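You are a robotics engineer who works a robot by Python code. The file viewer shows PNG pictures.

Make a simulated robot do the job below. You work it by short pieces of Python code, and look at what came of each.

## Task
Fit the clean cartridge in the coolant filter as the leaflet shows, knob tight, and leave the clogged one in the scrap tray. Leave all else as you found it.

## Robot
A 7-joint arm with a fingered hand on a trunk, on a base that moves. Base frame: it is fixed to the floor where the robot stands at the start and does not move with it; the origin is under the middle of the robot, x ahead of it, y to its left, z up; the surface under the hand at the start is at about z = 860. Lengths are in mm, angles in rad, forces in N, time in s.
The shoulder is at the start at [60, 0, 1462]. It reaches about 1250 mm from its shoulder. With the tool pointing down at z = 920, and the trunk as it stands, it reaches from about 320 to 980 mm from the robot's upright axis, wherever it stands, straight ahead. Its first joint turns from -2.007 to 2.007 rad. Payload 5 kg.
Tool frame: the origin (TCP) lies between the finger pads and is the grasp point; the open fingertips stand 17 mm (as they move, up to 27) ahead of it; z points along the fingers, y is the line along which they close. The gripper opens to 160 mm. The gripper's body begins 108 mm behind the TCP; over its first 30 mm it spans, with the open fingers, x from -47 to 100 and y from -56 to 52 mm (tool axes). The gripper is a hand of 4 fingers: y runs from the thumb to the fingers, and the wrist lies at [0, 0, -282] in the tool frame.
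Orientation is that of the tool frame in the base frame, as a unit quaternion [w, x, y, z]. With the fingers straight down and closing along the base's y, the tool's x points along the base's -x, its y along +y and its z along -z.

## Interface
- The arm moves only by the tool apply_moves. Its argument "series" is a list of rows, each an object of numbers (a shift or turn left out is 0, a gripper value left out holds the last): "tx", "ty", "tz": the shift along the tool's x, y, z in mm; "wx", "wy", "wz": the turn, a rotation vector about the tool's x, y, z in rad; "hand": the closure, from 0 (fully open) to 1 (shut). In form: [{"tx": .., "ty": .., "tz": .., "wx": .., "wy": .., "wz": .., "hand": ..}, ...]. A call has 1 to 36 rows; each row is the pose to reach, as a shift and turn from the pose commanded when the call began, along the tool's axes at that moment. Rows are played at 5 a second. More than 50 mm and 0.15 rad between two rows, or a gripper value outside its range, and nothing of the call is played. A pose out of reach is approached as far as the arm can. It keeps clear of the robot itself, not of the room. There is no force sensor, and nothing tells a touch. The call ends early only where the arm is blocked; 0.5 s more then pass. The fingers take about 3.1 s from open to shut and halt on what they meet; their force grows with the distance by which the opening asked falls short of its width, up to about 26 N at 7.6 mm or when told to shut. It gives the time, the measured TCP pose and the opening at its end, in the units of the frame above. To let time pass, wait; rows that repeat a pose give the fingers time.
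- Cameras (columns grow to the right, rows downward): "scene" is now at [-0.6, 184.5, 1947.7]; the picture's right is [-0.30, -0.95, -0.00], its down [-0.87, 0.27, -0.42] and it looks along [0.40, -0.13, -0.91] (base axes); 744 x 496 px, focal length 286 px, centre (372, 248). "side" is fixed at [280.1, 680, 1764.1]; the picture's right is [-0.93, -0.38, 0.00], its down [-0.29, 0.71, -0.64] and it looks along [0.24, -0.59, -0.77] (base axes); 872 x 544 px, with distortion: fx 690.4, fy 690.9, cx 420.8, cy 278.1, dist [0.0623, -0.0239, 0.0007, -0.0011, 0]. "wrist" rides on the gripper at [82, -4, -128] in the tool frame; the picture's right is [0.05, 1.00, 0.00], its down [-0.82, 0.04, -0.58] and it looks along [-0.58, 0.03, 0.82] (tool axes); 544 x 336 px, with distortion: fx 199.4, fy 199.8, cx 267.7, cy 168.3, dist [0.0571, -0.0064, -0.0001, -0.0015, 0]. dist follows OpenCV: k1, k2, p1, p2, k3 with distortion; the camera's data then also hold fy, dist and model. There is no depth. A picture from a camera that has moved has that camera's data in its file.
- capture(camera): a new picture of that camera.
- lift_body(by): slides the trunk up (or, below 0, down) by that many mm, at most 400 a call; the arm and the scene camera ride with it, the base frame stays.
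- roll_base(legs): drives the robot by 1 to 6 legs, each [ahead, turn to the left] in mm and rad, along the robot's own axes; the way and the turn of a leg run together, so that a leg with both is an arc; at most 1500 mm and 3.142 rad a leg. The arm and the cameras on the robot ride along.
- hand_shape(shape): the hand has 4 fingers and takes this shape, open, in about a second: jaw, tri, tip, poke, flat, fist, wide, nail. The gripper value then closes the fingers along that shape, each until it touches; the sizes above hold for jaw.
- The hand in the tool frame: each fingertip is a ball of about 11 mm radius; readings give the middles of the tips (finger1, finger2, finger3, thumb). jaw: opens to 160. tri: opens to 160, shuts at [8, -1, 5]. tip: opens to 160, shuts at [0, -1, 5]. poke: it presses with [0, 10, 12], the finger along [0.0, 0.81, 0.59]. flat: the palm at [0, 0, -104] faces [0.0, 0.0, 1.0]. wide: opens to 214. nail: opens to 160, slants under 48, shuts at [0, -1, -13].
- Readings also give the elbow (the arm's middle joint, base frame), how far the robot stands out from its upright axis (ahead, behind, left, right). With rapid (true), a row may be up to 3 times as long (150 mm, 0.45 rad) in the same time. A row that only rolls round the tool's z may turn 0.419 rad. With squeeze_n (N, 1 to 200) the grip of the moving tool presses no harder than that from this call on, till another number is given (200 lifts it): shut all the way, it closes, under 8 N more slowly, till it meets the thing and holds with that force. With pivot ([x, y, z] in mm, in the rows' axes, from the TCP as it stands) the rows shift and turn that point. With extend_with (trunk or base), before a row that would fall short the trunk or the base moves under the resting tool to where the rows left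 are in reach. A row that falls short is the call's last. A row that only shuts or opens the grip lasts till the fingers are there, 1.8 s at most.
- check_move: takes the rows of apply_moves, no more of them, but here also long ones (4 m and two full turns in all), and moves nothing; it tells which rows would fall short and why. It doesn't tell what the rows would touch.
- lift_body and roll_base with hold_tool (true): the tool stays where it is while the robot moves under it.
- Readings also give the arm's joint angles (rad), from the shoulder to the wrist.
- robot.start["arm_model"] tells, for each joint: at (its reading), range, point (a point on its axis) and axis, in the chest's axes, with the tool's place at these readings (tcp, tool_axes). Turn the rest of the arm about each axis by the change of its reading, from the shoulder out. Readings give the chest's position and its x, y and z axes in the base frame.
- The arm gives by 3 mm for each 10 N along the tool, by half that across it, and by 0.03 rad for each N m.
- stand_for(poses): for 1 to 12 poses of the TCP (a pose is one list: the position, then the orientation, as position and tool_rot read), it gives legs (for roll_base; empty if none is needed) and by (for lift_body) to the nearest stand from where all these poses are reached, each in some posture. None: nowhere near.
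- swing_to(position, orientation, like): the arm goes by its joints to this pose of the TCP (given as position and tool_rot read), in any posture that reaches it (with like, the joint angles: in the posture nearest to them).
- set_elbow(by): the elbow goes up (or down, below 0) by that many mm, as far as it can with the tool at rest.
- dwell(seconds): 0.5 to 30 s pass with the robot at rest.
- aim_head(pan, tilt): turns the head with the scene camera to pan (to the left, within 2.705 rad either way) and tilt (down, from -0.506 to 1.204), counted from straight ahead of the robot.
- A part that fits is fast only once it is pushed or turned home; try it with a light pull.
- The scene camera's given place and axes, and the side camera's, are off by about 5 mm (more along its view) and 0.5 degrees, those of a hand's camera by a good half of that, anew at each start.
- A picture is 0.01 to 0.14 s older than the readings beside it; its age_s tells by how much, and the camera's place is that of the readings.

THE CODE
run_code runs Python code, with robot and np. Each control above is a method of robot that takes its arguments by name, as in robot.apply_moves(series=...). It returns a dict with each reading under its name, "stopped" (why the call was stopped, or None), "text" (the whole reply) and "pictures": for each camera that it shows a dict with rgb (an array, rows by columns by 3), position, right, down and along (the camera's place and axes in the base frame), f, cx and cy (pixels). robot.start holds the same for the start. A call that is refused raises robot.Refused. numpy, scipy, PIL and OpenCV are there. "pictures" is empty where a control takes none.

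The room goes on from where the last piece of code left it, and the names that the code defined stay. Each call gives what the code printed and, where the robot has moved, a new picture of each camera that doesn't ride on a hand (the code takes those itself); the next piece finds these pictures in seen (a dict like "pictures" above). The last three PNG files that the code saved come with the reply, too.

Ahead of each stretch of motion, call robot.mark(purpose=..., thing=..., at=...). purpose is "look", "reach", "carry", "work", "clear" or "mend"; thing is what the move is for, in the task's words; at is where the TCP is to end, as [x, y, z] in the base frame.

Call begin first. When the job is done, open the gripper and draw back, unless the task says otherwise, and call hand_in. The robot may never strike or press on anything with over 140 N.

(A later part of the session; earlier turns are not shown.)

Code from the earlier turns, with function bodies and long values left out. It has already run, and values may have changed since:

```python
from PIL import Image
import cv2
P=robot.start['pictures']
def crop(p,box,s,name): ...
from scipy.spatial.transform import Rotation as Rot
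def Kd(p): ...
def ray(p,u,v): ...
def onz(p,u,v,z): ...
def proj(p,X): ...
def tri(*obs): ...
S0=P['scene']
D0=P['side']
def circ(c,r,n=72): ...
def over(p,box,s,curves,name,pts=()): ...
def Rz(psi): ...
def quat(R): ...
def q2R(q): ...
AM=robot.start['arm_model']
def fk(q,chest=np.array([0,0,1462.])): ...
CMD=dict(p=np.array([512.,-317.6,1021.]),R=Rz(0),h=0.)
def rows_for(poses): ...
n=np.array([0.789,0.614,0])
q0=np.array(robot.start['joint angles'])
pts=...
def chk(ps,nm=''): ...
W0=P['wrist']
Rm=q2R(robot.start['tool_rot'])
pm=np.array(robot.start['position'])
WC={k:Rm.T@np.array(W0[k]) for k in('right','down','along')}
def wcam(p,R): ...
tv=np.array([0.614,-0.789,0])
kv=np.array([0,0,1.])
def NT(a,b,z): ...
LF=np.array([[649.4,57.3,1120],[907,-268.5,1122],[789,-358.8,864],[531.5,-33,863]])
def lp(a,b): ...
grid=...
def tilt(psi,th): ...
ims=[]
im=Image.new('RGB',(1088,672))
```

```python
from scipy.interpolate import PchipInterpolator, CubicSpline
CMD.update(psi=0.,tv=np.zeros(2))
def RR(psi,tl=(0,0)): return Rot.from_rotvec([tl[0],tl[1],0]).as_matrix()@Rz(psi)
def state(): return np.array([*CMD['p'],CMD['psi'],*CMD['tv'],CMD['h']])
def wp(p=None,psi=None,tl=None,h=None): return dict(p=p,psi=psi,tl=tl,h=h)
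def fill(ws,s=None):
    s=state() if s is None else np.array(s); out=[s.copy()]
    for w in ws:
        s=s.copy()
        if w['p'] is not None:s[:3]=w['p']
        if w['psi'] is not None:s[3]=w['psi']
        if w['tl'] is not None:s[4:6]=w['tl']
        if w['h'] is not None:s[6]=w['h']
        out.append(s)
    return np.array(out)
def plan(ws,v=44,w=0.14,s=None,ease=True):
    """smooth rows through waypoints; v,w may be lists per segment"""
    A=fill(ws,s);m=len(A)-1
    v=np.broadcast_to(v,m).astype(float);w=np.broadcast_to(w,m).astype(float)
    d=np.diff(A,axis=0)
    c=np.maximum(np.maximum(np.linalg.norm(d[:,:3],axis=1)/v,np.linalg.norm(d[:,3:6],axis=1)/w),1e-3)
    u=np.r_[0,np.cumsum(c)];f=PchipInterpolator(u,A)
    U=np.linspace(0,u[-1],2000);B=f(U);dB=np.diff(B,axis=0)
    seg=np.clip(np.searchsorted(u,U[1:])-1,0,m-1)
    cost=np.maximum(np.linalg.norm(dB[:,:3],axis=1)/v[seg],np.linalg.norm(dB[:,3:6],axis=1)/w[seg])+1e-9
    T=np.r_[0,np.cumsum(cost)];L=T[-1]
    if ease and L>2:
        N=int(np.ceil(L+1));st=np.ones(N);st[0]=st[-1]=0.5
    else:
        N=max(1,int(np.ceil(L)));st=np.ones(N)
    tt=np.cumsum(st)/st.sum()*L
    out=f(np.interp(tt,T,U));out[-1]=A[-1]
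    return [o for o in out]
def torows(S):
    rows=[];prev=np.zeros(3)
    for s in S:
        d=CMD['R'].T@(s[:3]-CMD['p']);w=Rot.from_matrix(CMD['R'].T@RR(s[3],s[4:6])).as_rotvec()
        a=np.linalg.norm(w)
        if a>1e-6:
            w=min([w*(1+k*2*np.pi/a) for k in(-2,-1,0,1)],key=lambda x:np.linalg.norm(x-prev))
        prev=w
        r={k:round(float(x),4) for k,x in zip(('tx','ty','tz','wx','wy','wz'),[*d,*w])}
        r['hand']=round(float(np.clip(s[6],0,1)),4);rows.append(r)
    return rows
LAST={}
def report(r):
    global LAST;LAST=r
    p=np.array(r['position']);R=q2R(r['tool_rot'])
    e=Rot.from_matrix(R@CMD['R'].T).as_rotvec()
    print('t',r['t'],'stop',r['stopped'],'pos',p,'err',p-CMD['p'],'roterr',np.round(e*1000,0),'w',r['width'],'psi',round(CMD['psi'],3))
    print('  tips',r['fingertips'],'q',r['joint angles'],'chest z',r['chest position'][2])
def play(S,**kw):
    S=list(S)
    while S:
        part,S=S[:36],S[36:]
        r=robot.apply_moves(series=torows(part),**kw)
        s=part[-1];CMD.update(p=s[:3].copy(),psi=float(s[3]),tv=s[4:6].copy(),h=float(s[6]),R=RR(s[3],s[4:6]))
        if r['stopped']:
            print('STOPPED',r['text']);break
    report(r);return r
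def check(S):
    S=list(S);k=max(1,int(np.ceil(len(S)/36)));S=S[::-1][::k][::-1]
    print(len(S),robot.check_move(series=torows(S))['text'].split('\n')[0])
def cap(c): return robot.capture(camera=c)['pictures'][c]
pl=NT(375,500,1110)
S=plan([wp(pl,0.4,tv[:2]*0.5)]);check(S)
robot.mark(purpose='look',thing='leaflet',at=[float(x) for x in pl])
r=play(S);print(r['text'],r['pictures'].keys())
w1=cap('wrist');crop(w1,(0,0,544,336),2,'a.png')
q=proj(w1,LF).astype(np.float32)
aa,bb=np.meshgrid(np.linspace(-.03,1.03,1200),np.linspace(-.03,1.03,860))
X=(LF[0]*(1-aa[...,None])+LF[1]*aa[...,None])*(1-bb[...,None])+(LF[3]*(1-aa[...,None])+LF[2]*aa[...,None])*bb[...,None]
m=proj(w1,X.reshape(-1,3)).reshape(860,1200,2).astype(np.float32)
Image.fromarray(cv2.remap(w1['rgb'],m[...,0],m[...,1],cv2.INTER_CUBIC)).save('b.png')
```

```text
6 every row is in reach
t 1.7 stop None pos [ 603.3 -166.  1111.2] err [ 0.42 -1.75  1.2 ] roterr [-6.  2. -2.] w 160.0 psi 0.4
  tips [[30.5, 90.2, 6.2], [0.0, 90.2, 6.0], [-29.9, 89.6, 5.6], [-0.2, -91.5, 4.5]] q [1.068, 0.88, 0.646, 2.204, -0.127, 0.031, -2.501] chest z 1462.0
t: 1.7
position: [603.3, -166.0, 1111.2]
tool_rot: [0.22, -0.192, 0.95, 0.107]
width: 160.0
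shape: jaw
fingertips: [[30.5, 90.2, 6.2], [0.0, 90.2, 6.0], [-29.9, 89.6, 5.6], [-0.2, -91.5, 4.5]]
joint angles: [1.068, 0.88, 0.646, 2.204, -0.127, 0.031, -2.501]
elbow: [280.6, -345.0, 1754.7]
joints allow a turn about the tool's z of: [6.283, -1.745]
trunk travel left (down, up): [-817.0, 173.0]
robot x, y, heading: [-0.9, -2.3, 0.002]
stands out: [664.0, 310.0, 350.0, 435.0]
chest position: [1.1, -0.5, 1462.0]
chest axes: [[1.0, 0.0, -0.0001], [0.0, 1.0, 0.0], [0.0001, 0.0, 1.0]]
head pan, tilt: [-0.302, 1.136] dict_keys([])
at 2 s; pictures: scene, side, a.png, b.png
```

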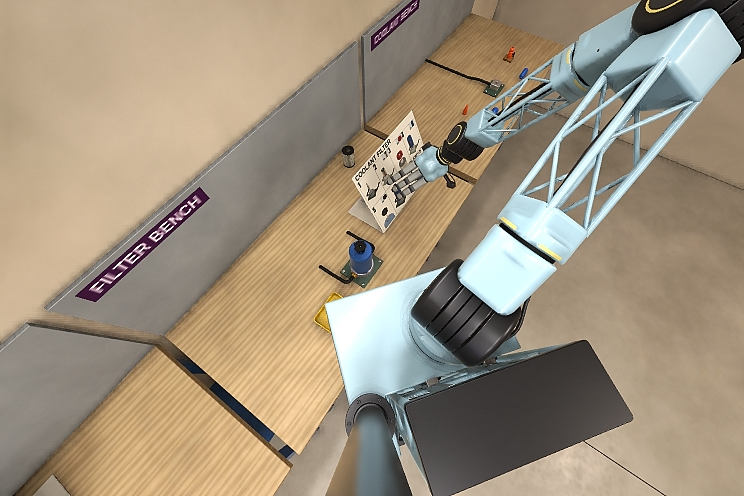

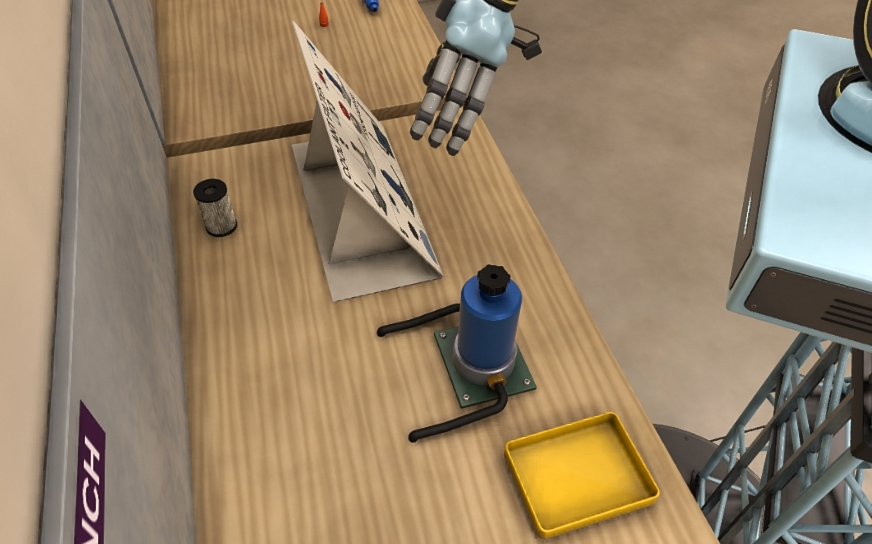

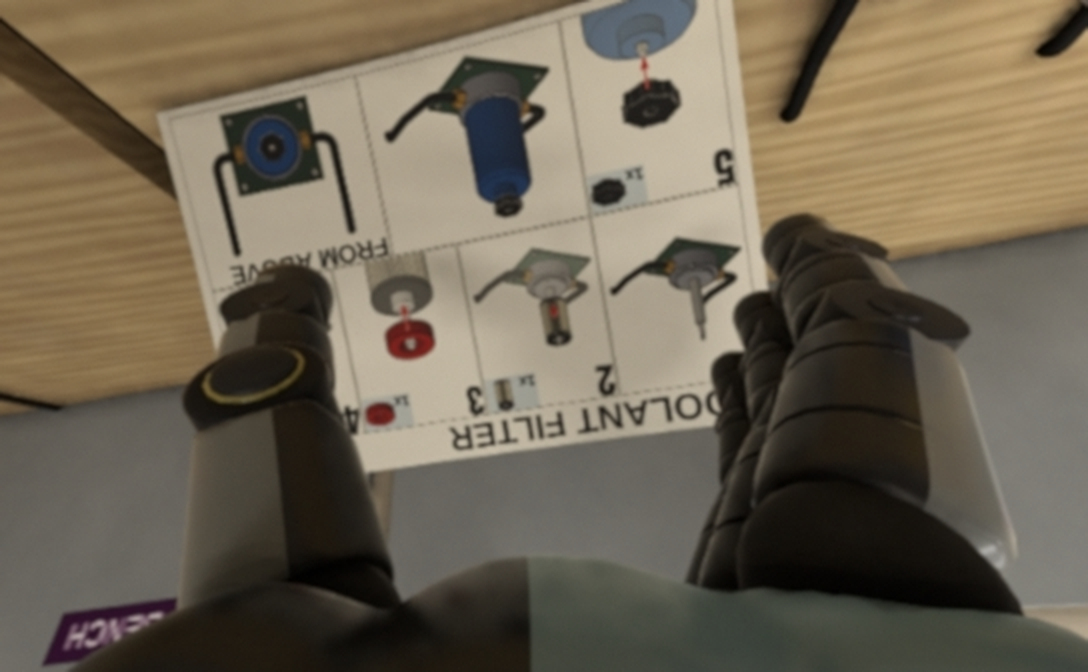

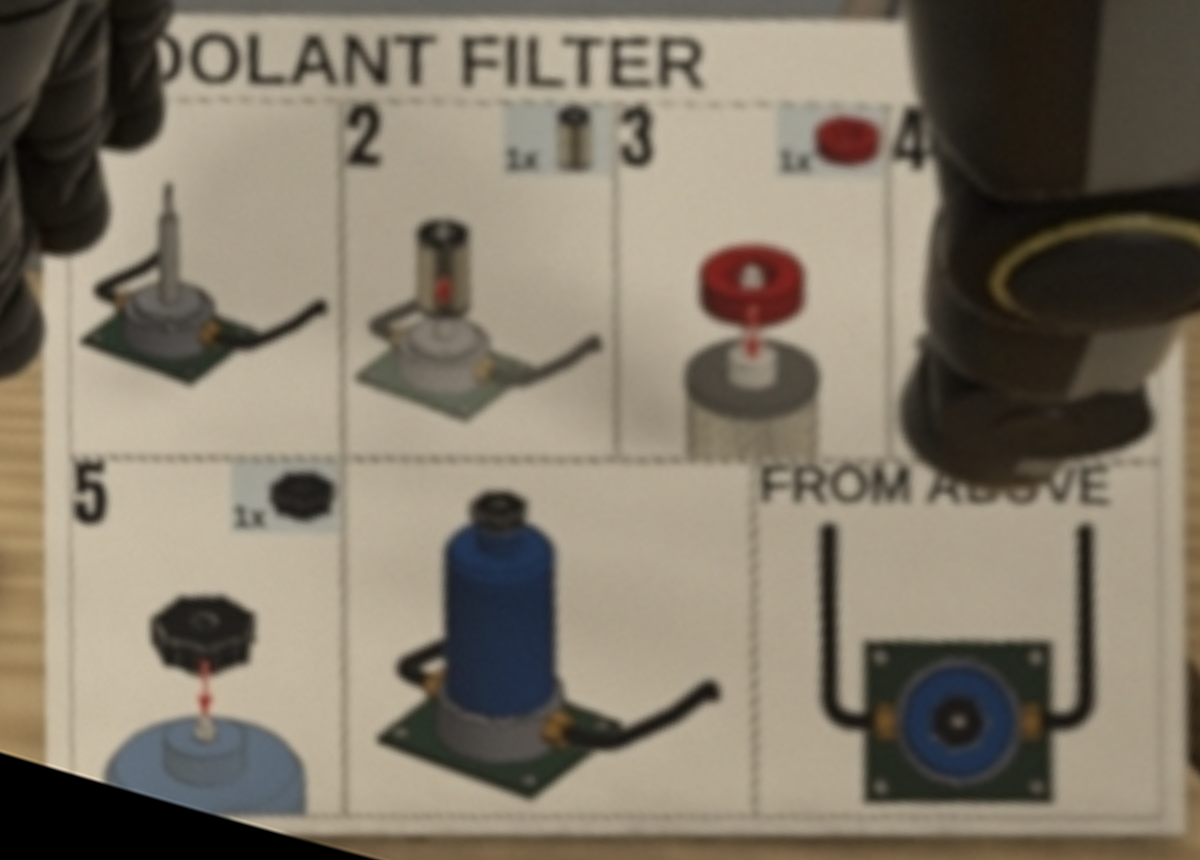

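```python
S=plan([wp([450,40,1120],-0.55,(0,0),0.45),wp([412,99,1108],-1.0,(0,0),0.55)]);check(S)
robot.mark(purpose='reach',thing='knob',at=[412,99,1062])
r=play(S);print(r['text'])
w2=cap('wrist');r2=r;d2=cap('side');s2=cap('scene')
K=np.array([412,99.])
over(w2,(150,20,400,220),4,[circ([*K,1062],21),circ([*K,1020],41),circ([*K,1062],4)],'a.png')
crop(d2,(400,130,600,400),4,'b.png')
```

```text
13 every row is in reach
t 5.3 stop None pos [ 411.1   98.7 1107.2] err [-0.9 -0.3 -0.8] roterr [-2.  1.  1.] w 72.6 psi -1.0
  tips [[30.4, 46.8, 6.0], [0.1, 46.5, 6.3], [-29.7, 47.1, 5.6], [-0.3, -48.8, 3.4]] q [-0.295, 0.597, -0.019, 2.531, 0.604, 0.017, -0.895] chest z 1462.6
t: 5.3
position: [411.1, 98.7, 1107.2]
tool_rot: [0.0, 0.479, 0.878, -0.001]
width: 72.6
shape: jaw
fingertips: [[30.4, 46.8, 6.0], [0.1, 46.5, 6.3], [-29.7, 47.1, 5.6], [-0.3, -48.8, 3.4]]
joint angles: [-0.295, 0.597, -0.019, 2.531, 0.604, 0.017, -0.895]
elbow: [361.6, 89.8, 1847.2]
joints allow a turn about the tool's z of: [4.712, -4.189]
trunk travel left (down, up): [-817.0, 173.0]
robot x, y, heading: [-0.9, -2.3, 0.002]
stands out: [507.0, 310.0, 350.0, 350.0]
chest position: [0.3, 0.7, 1462.6]
chest axes: [[1.0, 0.0, -0.0002], [0.0, 1.0, -0.0004], [0.0002, 0.0004, 1.0]]
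head pan, tilt: [-0.302, 1.136]
at 5 s; pictures: scene, side, a.png, b.png
```

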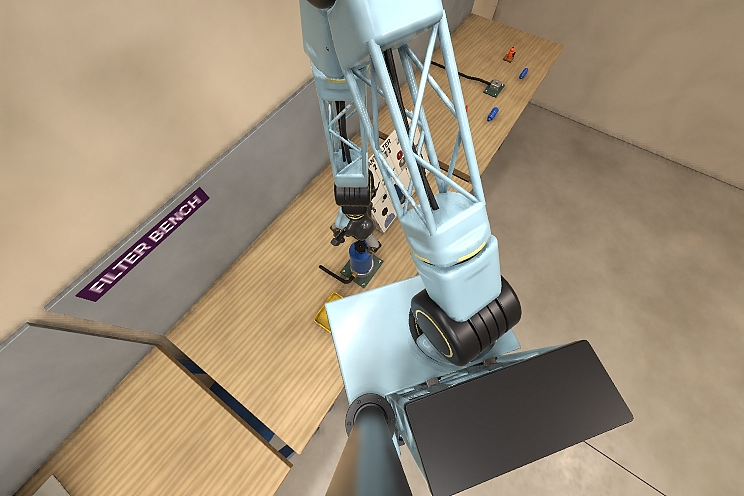

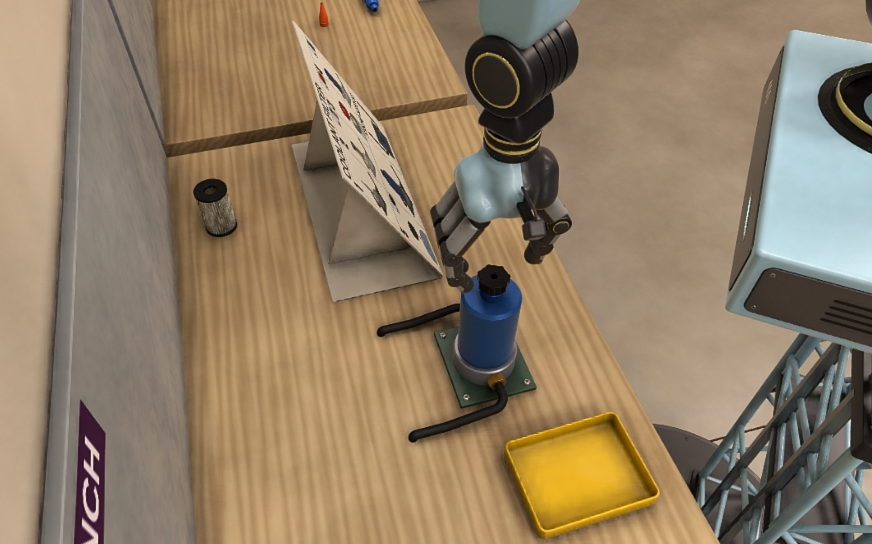

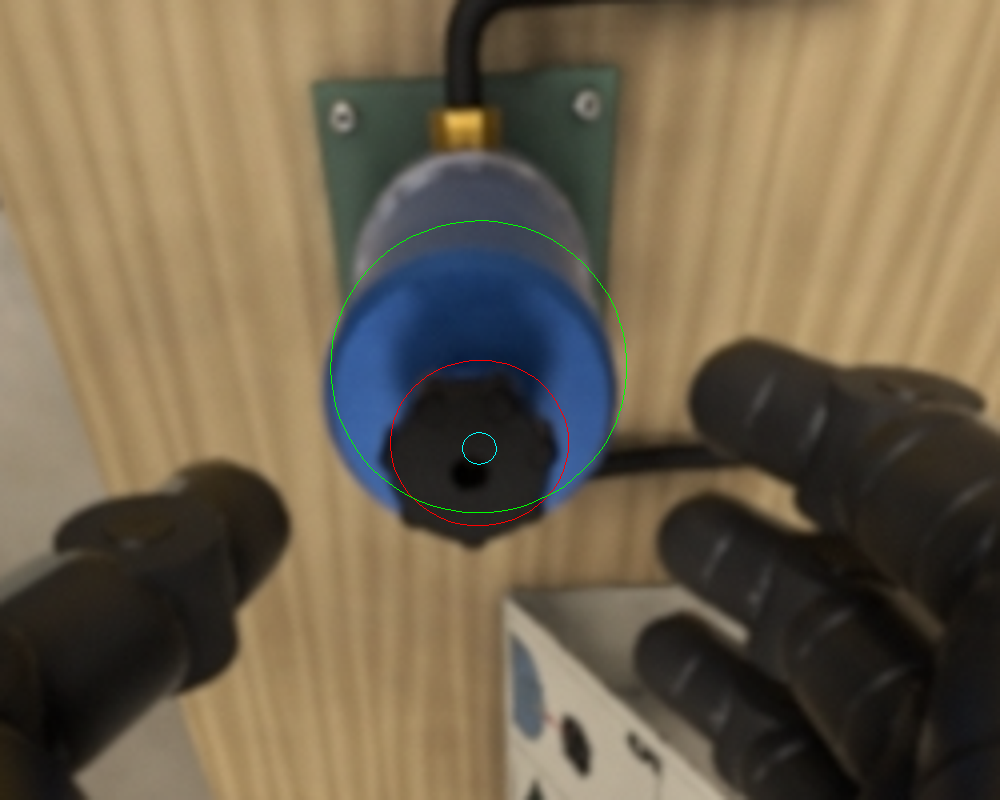

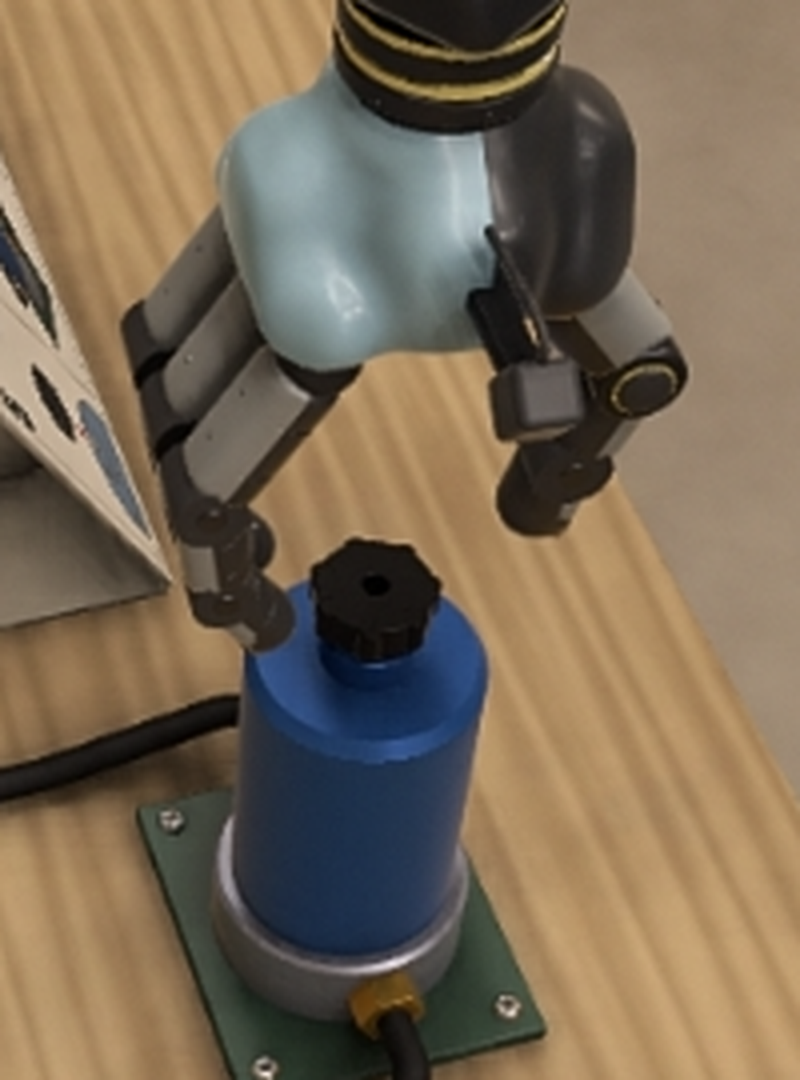

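```python
S=plan([wp(psi=-4.6)],w=0.4);check(S)
r=play(S);print(r['text'].split('\n')[8])
w3=cap('wrist');r3=r;d3=cap('side');s3=cap('scene')
a=over(w2,(215,70,320,175),8,[],None);b=over(w3,(215,60,320,165),8,[],None)
def gam(im,g=0.55): return Image.fromarray((255*(np.array(im)/255.)**g).astype(np.uint8))
def side_by(ims,name):
    im=Image.new('RGB',(sum(i.width for i in ims),max(i.height for i in ims)));x=0
    for i in ims: im.paste(i,(x,0));x+=i.width
    im.save(name)
side_by([gam(a),gam(b)],'a.png')
crop(w3,(150,20,400,220),4,'b.png')
```

```text
11 every row is in reach
t 8.1 stop None pos [ 412.7   99.2 1107.3] err [ 0.7  0.2 -0.7] roterr [ 3. -3. -5.] w 72.5 psi -4.6
  tips [[30.4, 46.8, 6.0], [0.1, 46.5, 6.3], [-29.7, 47.1, 5.6], [-0.3, -48.8, 3.4]] q [-0.578, 0.628, -0.326, 2.532, 1.56, 0.192, 1.784] chest z 1461.9
joints allow a turn about the tool's z of: [1.222, -6.283]
at 8 s; pictures: scene, side, a.png, b.png
```

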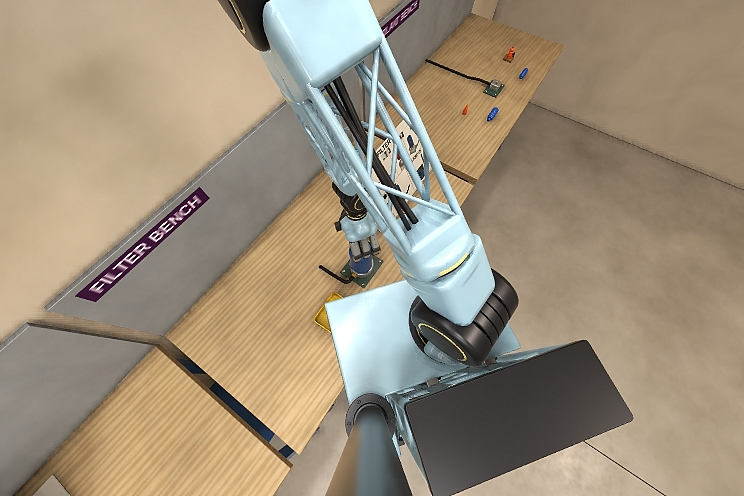

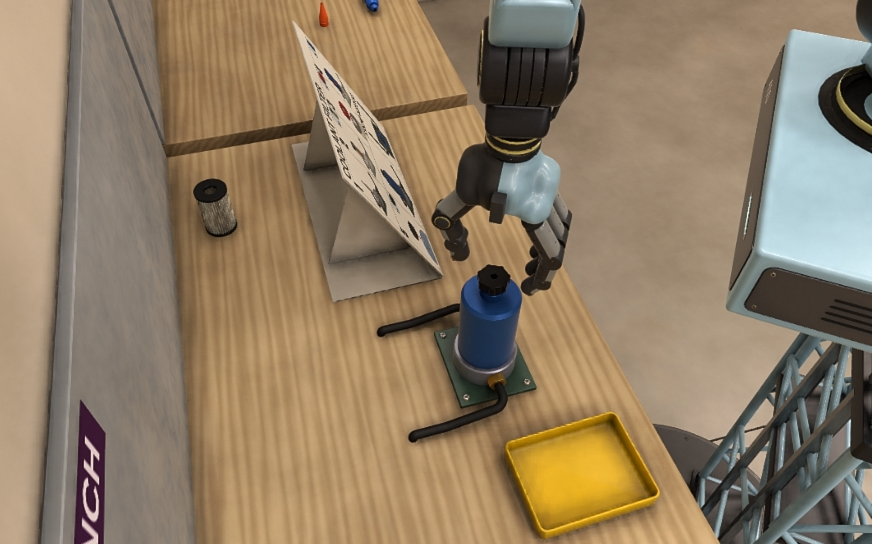

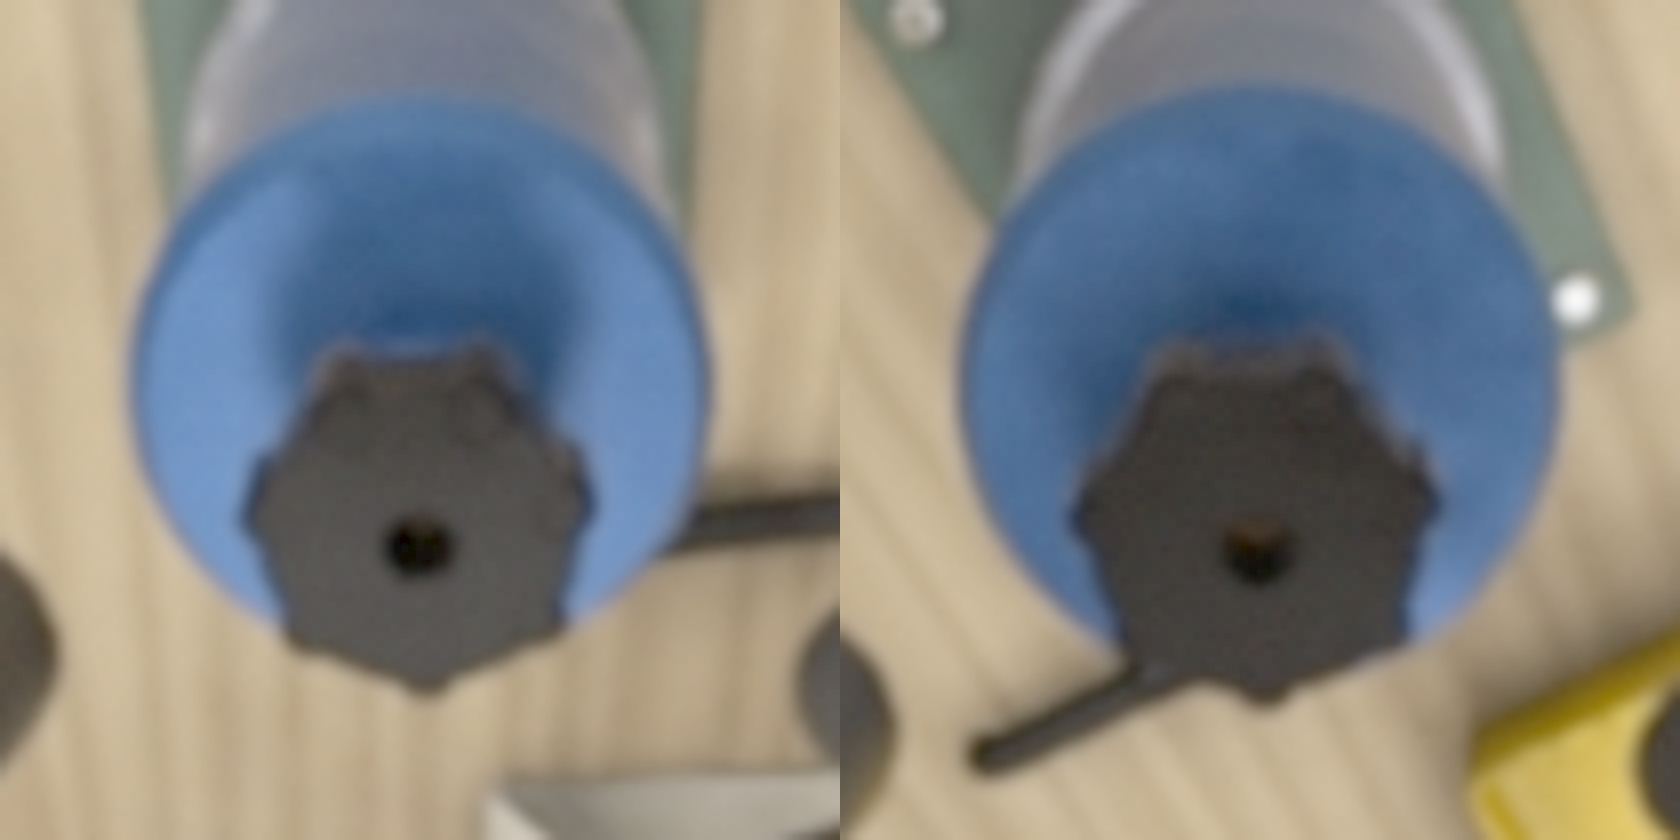

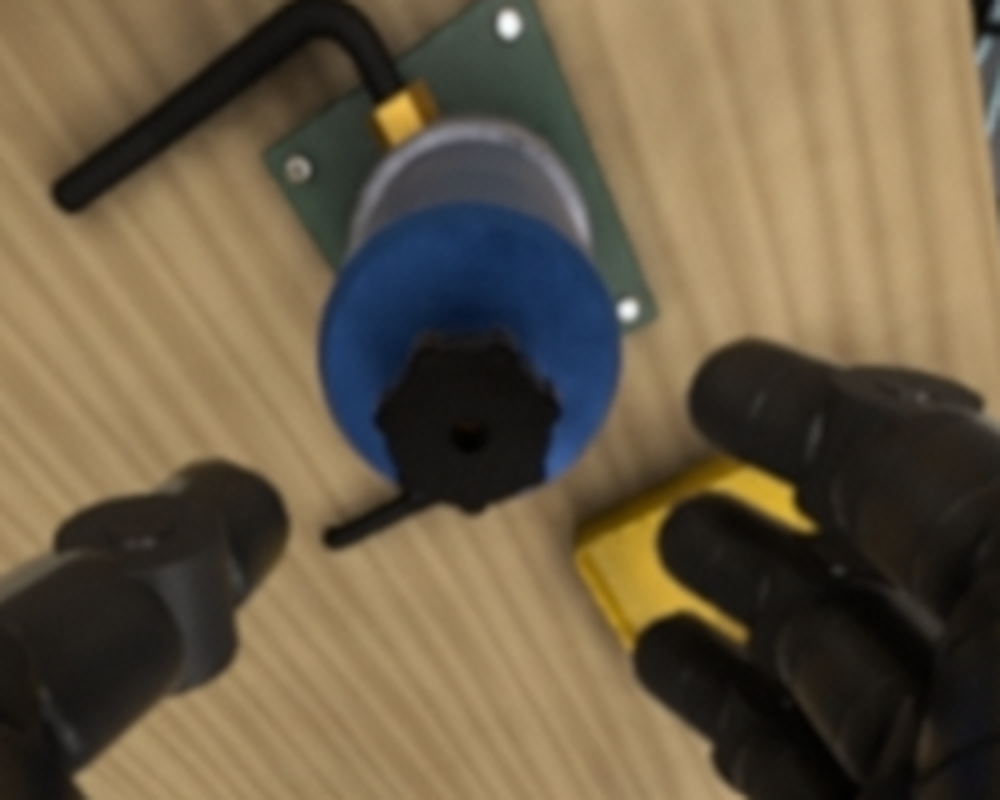

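```python
def tool(r): return np.array(r['position'],float),q2R(r['tool_rot'])
def ballcurve(p,C,rad=11):
    o=np.array(p['position']);d=C-o;L=np.linalg.norm(d);d=d/L
    e1=np.cross(d,[0.3,0.2,0.9]);e1/=np.linalg.norm(e1);e2=np.cross(d,e1)
    a=np.linspace(0,2*np.pi,50);rr=rad*np.sqrt(1-(rad/L)**2)
    return C-d*rad**2/L+rr*(np.outer(np.cos(a),e1)+np.outer(np.sin(a),e2))
def tipsw(r):
    p,R=tool(r);return [p+R@np.array(t) for t in r['fingertips']]
def camR(p): return np.stack([p['right'],p['down'],p['along']],1)
# wrist cam in tool, from several pictures
for w_,r_ in((W0,robot.start),(w2,r2),(w3,r3)):
    p,R=tool(r_);print(R.T@(w_['position']-p),np.round(R.T@w_['along'],4),np.round(R.T@w_['right'],4))
gam(over(w3,(180,90,380,215),6,[ballcurve(w3,C) for C in tipsw(r3)],None)).save('a.png')
gam(over(d3,(425,230,575,310),8,[ballcurve(d3,C) for C in tipsw(r3)],None)).save('b.png')
side_by([over(D0,(430,320,545,410),8,[],None),over(S0,(335,235,390,295),12,[],None)],'c.png')
```

```text
[  83.9   -5.3 -127.7] [-0.58  0.03  0.82] [0.05 1.   0.  ]
[  80.61   -4.63 -129.07] [-0.58  0.03  0.82] [0.05 1.   0.  ]
[  83.14   -3.14 -128.01] [-0.58  0.03  0.82] [ 0.05  1.   -0.  ]
at 8 s; pictures: a.png, b.png, c.png
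```

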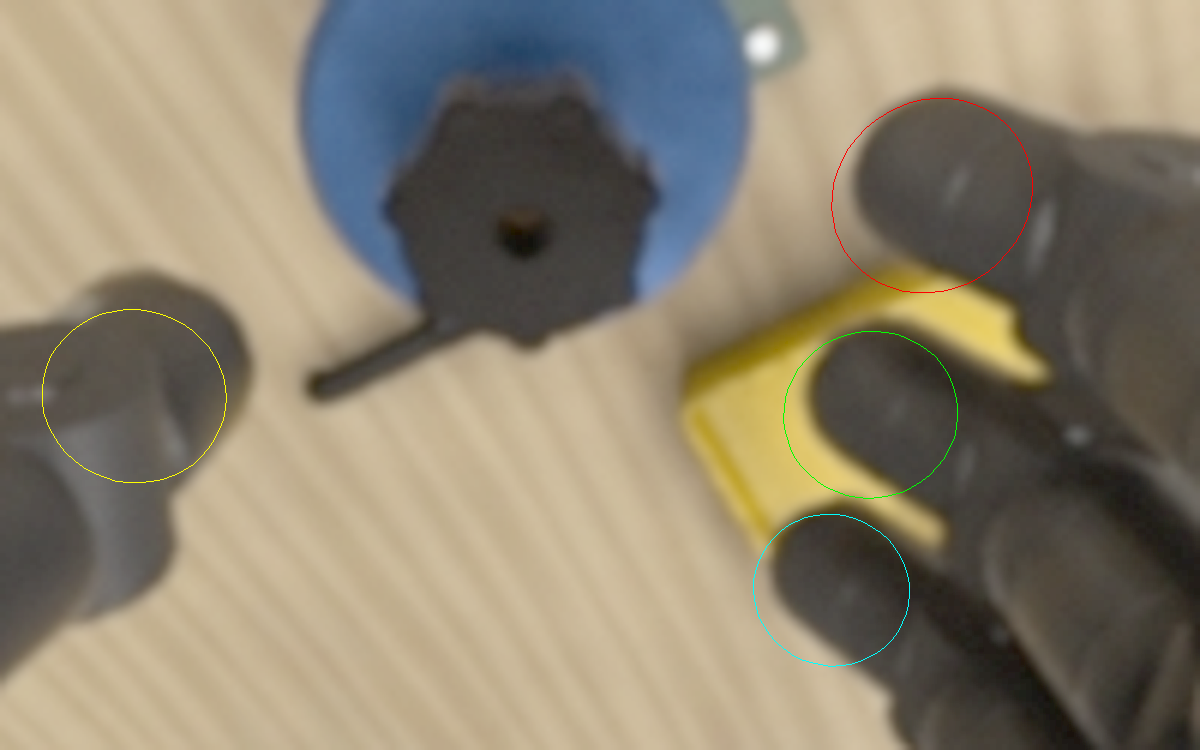

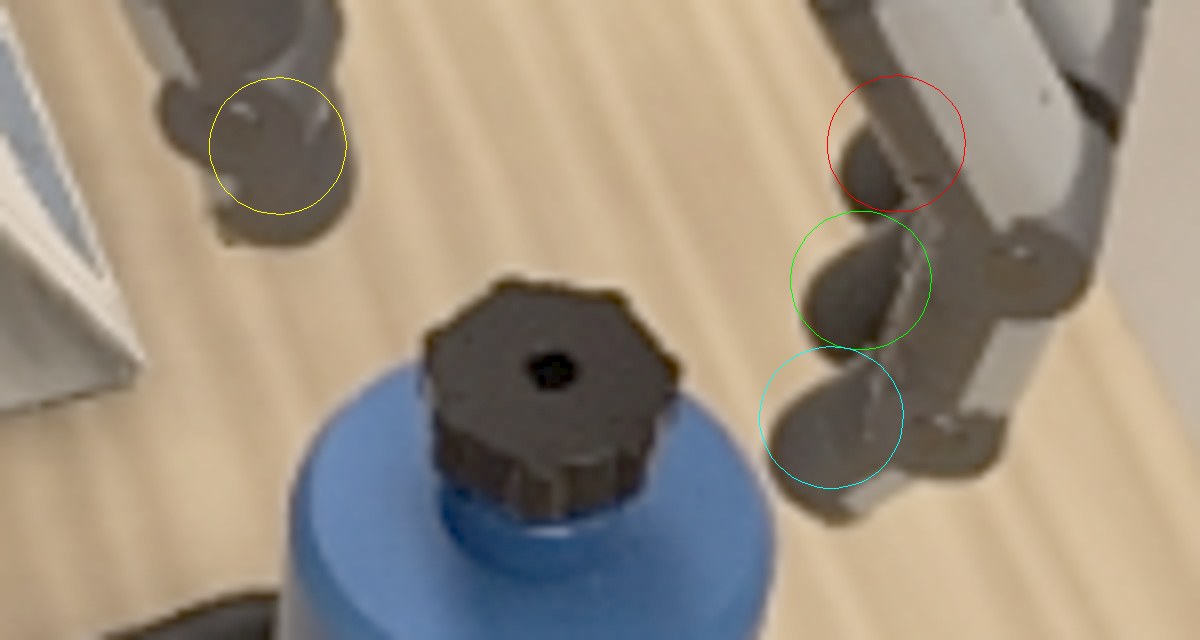

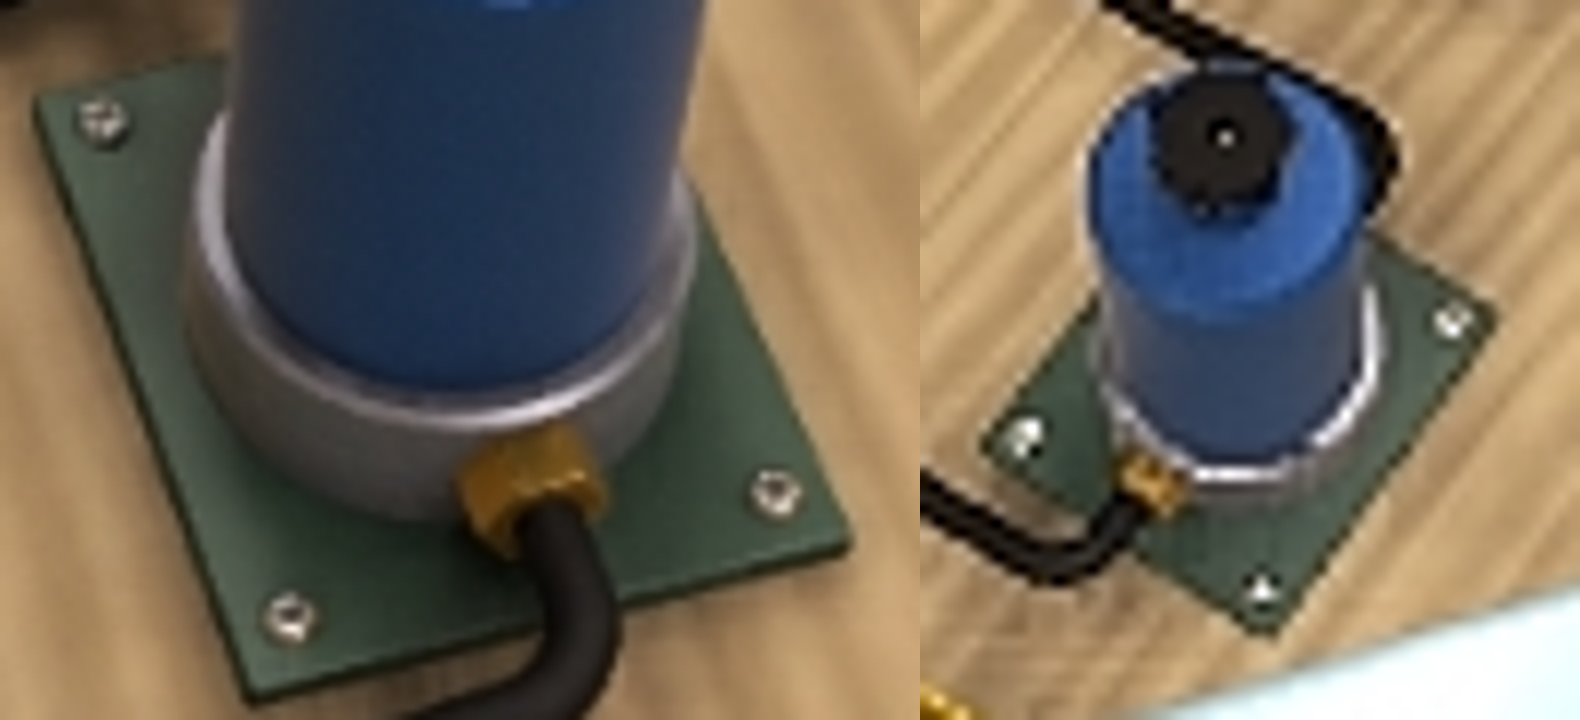

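```python
from scipy.optimize import least_squares
MP=np.array([82.3,-4.2,-128.2])
MR=np.mean([tool(r_)[1].T@camR(w_) for w_,r_ in((W0,robot.start),(w2,r2),(w3,r3))],0);u_,_,v_=np.linalg.svd(MR);MR=u_@v_
def toolest(w,r,cmd=None):
    p,R=tool(r);Rc=camR(w)@MR.T;u_,_,v_=np.linalg.svd(Rc);Rc=u_@v_
    pc=np.array(w['position'])-Rc@MP
    ps=[p,pc]+([np.array(cmd,float)] if cmd is not None else [])
    return np.mean(ps,0),Rot.from_matrix([R,Rc]).mean().as_matrix()
def mk(base,pos,Rc):
    d=dict(base);d['position']=pos;d['right'],d['down'],d['along']=Rc.T;return d
def ortho(R):
    u_,_,v_=np.linalg.svd(R);return u_@v_
VIEWS={'w0':toolest(W0,robot.start,[512,-317.6,1021]),'w2':toolest(w2,r2,[412,99,1108]),'w3':toolest(w3,r3,[412,99,1108]),
       'w1':(np.array(w1['position'])-ortho(camR(w1)@MR.T)@MP,ortho(camR(w1)@MR.T))}
def c2(x0,y0,s,x,y): return (x0+x/s-0.5,y0+y/s-0.5)
OBS=[('w2','knob',c2(215,70,8,420,549),.4),('w3','knob',c2(215,60,8,418,553),.4),('side','knob',c2(425,230,8,551,371),.4),('scene','knob',c2(335,235,12,303,140),.6),
('w2','sFn',c2(150,20,4,342,116),.5),('w2','sBn',c2(150,20,4,586,104),.5),
('w3','sBp',c2(150,20,4,297,168),.5),('w3','sFp',c2(150,20,4,508,22),.5),('w3','sFn',c2(150,20,4,627,309),.5),
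('side','sBp',c2(430,320,8,102,118),.5),('side','sBn',c2(430,320,8,289,615),.5),('side','sFn',c2(430,320,8,775,492),.5),
('scene','sBn',c2(335,235,12,103,436),.5),('scene','sFn',c2(335,235,12,341,590),.5),('scene','sFp',c2(335,235,12,530,322),.5),
('side','BL',c2(170,0,3.5,952,965),1),('scene','BL',c2(330,95,7,373,967),1),('w0','BL',c2(0,0,2,920,243),1),
('side','BR',c2(170,0,3.5,747,445),1.5),('scene','BR',c2(330,95,7,712,515),1),('w0','BR',c2(0,0,2,477,455),1),('w1','BR',c2(0,0,2,158,113),1),
('side','TR',c2(170,0,3.5,430,73),1),('scene','TR',c2(330,95,7,571,106),1),
('side','TL',c2(170,0,3.5,605,623),1),('scene','TL',c2(330,95,7,153,588),1),
('side','ct',c2(180,170,10,301,202),.4),('scene','ct',c2(330,95,7,126,385),.6),
('side','h1',(413,437),1),('scene','h1',c2(300,210,8,163,452),.7),('w3','h1',c2(150,20,4,335,538),1),
('side','h2',(381,331),1),('scene','h2',c2(300,210,8,383,178),.7),('w3','h2',c2(150,20,4,67,194),1),('w1','h2',c2(0,0,2,791,113),1),
]
PTS=dict(knob=[412,99,1062],sFn=[345,110,868],sBn=[415,170,868],sBp=[480,85,868],sFp=[410,30,868],BL=LF[3],BR=LF[2],TR=LF[1],TL=LF[0],ct=[943,5,949],h1=[464,259,866],h2=[579,113,866])
TIPOBS=[]
CAL={}
def adj(base,d): return mk(base,np.array(base['position'])+d[:3],Rot.from_rotvec(d[3:]/1000).as_matrix()@ortho(camR(base)))
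def wc(p,R,d=None):
    d=CAL['w'] if d is None else d
    return mk(W0,p+R@(MP+d[:3]),R@Rot.from_rotvec(d[3:]/1000).as_matrix()@MR)
def BA(extra=None):
    names=list(PTS);vs=list(VIEWS)
    def unpack(x):
        cams={'side':adj(D0,x[6:12]),'scene':adj(S0,x[12:18])}
        for i,v in enumerate(vs):
            e=x[18+6*i:24+6*i];p,R=VIEWS[v];cams[v]=wc(p+e[:3],Rot.from_rotvec(e[3:]/1000).as_matrix()@R,x[:6])
        pts=dict(zip(names,x[18+6*len(vs):].reshape(-1,3)));return cams,pts
    def res(x):
        cams,pts=unpack(x);o=[x[:3]/2,x[3:6]/4,x[6:9]/5,x[9:12]/7,x[12:15]/5,x[15:18]/7]
        for i in range(len(vs)):
            e=x[18+6*i:24+6*i];o+=[e[:3]/0.6,e[3:]/2.5]
        for c,pn,uv,s in OBS:o.append((proj(cams[c],pts[pn])[0]-uv)/s)
        for X,uv,s in TIPOBS:o.append((proj(wc(np.zeros(3),np.eye(3),x[:6]),X)[0]-uv)/s)
        m=(pts['sFn']+pts['sBn']+pts['sBp']+pts['sFp'])/4
        o.append((m[:2]-pts['knob'][:2])/0.5);o.append(np.array([pts[k][2]-m[2] for k in('sFn','sBn','sBp','sFp')])/0.3)
        o.append((pts['sFn']+pts['sBp']-pts['sBn']-pts['sFp'])[:2]/0.5)
        if extra:o+=extra(cams,pts)
        return np.concatenate(o)
    x0=np.r_[np.zeros(18+6*len(vs)),np.concatenate([np.array(PTS[k],float) for k in names])]
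    s=least_squares(res,x0,loss='soft_l1');cams,pts=unpack(s.x)
    sd=np.sqrt(np.diag(np.linalg.inv(s.jac.T@s.jac)))
    CAL.update(w=s.x[:6],side=s.x[6:12],scene=s.x[12:18],cams=cams)
    print('cost',s.cost,'w',s.x[:6],'side',s.x[6:12],'scene',s.x[12:18])
    for i,k in enumerate(names):print(k,pts[k],sd[18+6*len(vs)+3*i:][:3])
    print([(c,pn,np.round(proj(cams[c],pts[pn])[0]-uv,1).tolist()) for c,pn,uv,s_ in OBS if np.abs(proj(cams[c],pts[pn])[0]-uv).max()>1.5*s_])
    return pts
pts=BA()
gam(over(dict(wc(*tool(r3))),(180,90,380,215),6,[],None)) if False else None
def withrgb(c,p): d=dict(c);d['rgb']=p['rgb'];return d
c=withrgb(wc(*tool(r3)),w3)
gam(over(c,(180,90,380,215),6,[ballcurve(c,C,9.5) for C in tipsw(r3)],None)).save('a.png')
c=withrgb(CAL['cams']['side'],d3)
gam(over(c,(425,230,575,310),8,[ballcurve(c,C,9.5) for C in tipsw(r3)],None)).save('b.png')
```

```text
cost 6.331593738184571 w [ 0.6  -0.1  -1.14 -0.3  -1.46 -0.74] side [-0.89 -2.08  1.41 -1.71 -0.08  1.47] scene [ 3.67 -2.95 -0.03 -3.26  3.03 -1.29]
knob [ 413.76   93.99 1063.06] [0.52 0.56 2.89]
sFn [340.03 109.62 868.12] [0.82 0.77 3.83]
sBn [415.35 169.05 868.12] [0.83 0.9  3.83]
sBp [487.67  78.01 868.15] [0.86 0.83 3.83]
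sFp [412.26  18.53 868.12] [0.85 0.97 3.84]
BL [533.21 -37.96 865.13] [1.51 1.84 3.15]
BR [ 792.72 -365.41  865.24] [5.44 3.17 5.86]
TR [ 909.01 -272.79 1124.54] [7.42 8.62 7.44]
TL [ 651.99   52.65 1120.81] [3.66 4.69 5.9 ]
ct [948.83  -1.21 946.8 ] [6.   4.94 7.34]
h1 [463.94 255.31 861.08] [1.54 1.7  4.48]
h2 [581.83 105.94 864.42] [1.37 1.43 3.53]
[]
at 8 s; pictures: a.png, b.png
```

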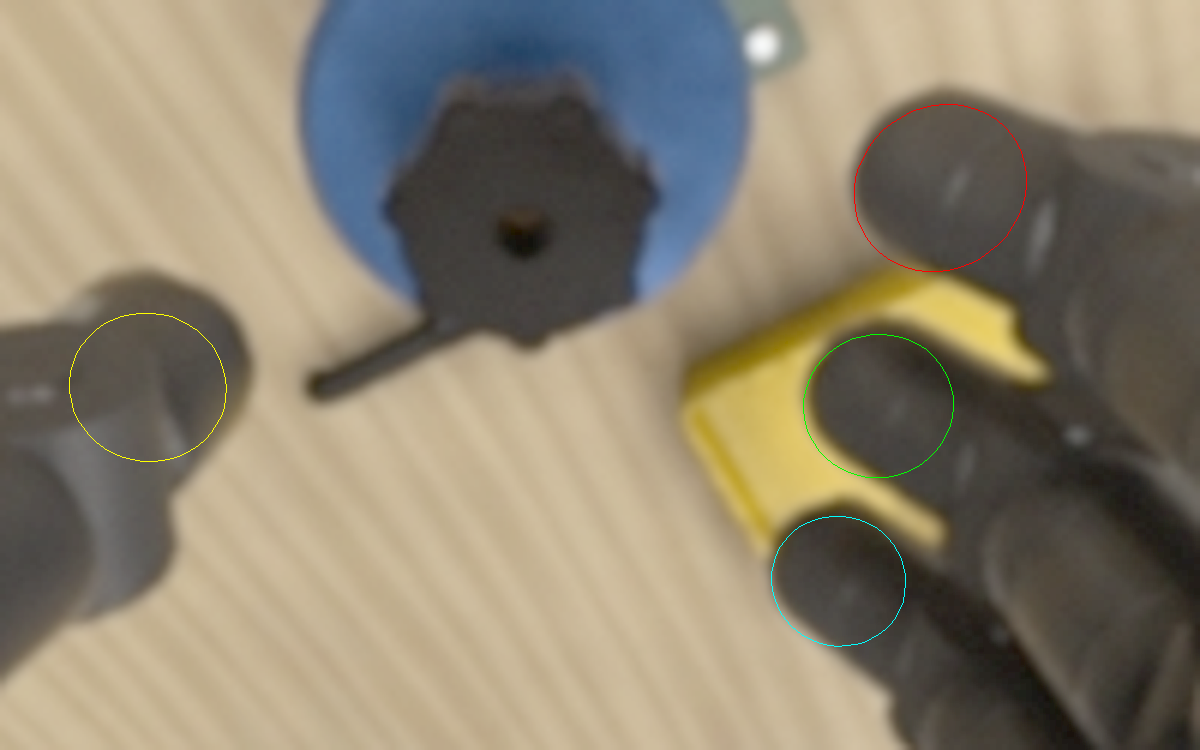

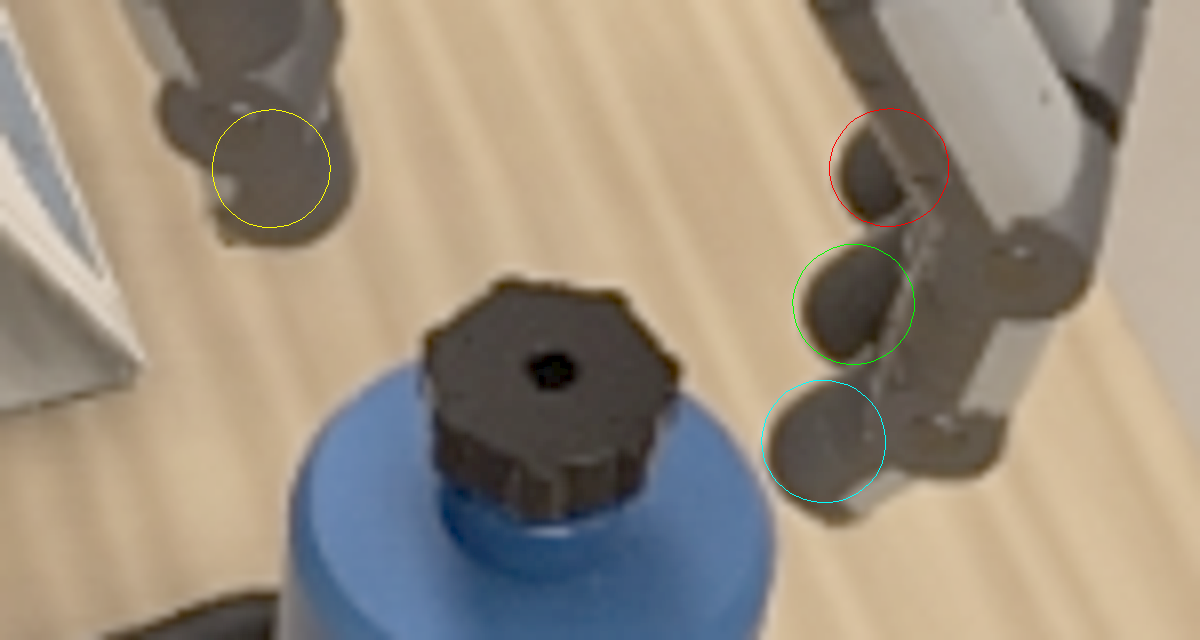

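```python
AX=np.array([413.8,94.0])
def at(xy,z): return np.array([xy[0],xy[1],z],float)
def hold(S,h,k=1):
    s=(S[-1] if len(S) else state()).copy();s[6]=h;return list(S)+[s.copy() for _ in range(k)]
S=plan([wp(at(AX,1082),h=0.6),wp(at(AX,1060),h=0.62)],v=20)
S=hold(S,1.0,2)
robot.mark(purpose='reach',thing='knob',at=[413.8,94,1060])
r=play(S)
w4=cap('wrist');d4=cap('side');r4=r
gam(over(w4,(190,90,370,230),6,[],None)).save('a.png')
gam(over(d4,(425,230,575,330),8,[],None)).save('b.png')
```

```text
t 11.2 stop None pos [ 413.5   95.4 1059.7] err [-0.3  1.4 -0.3] roterr [ 2. -4.  1.] w 30.4 psi -4.6
  tips [[30.0, 17.7, 6.3], [-0.4, 30.5, 6.2], [-29.7, 17.7, 6.2], [-0.1, -32.4, 4.7]] q [-0.642, 0.787, -0.398, 2.505, 1.941, 0.3, 1.428] chest z 1461.9
at 11 s; pictures: scene, side, a.png, b.png
```

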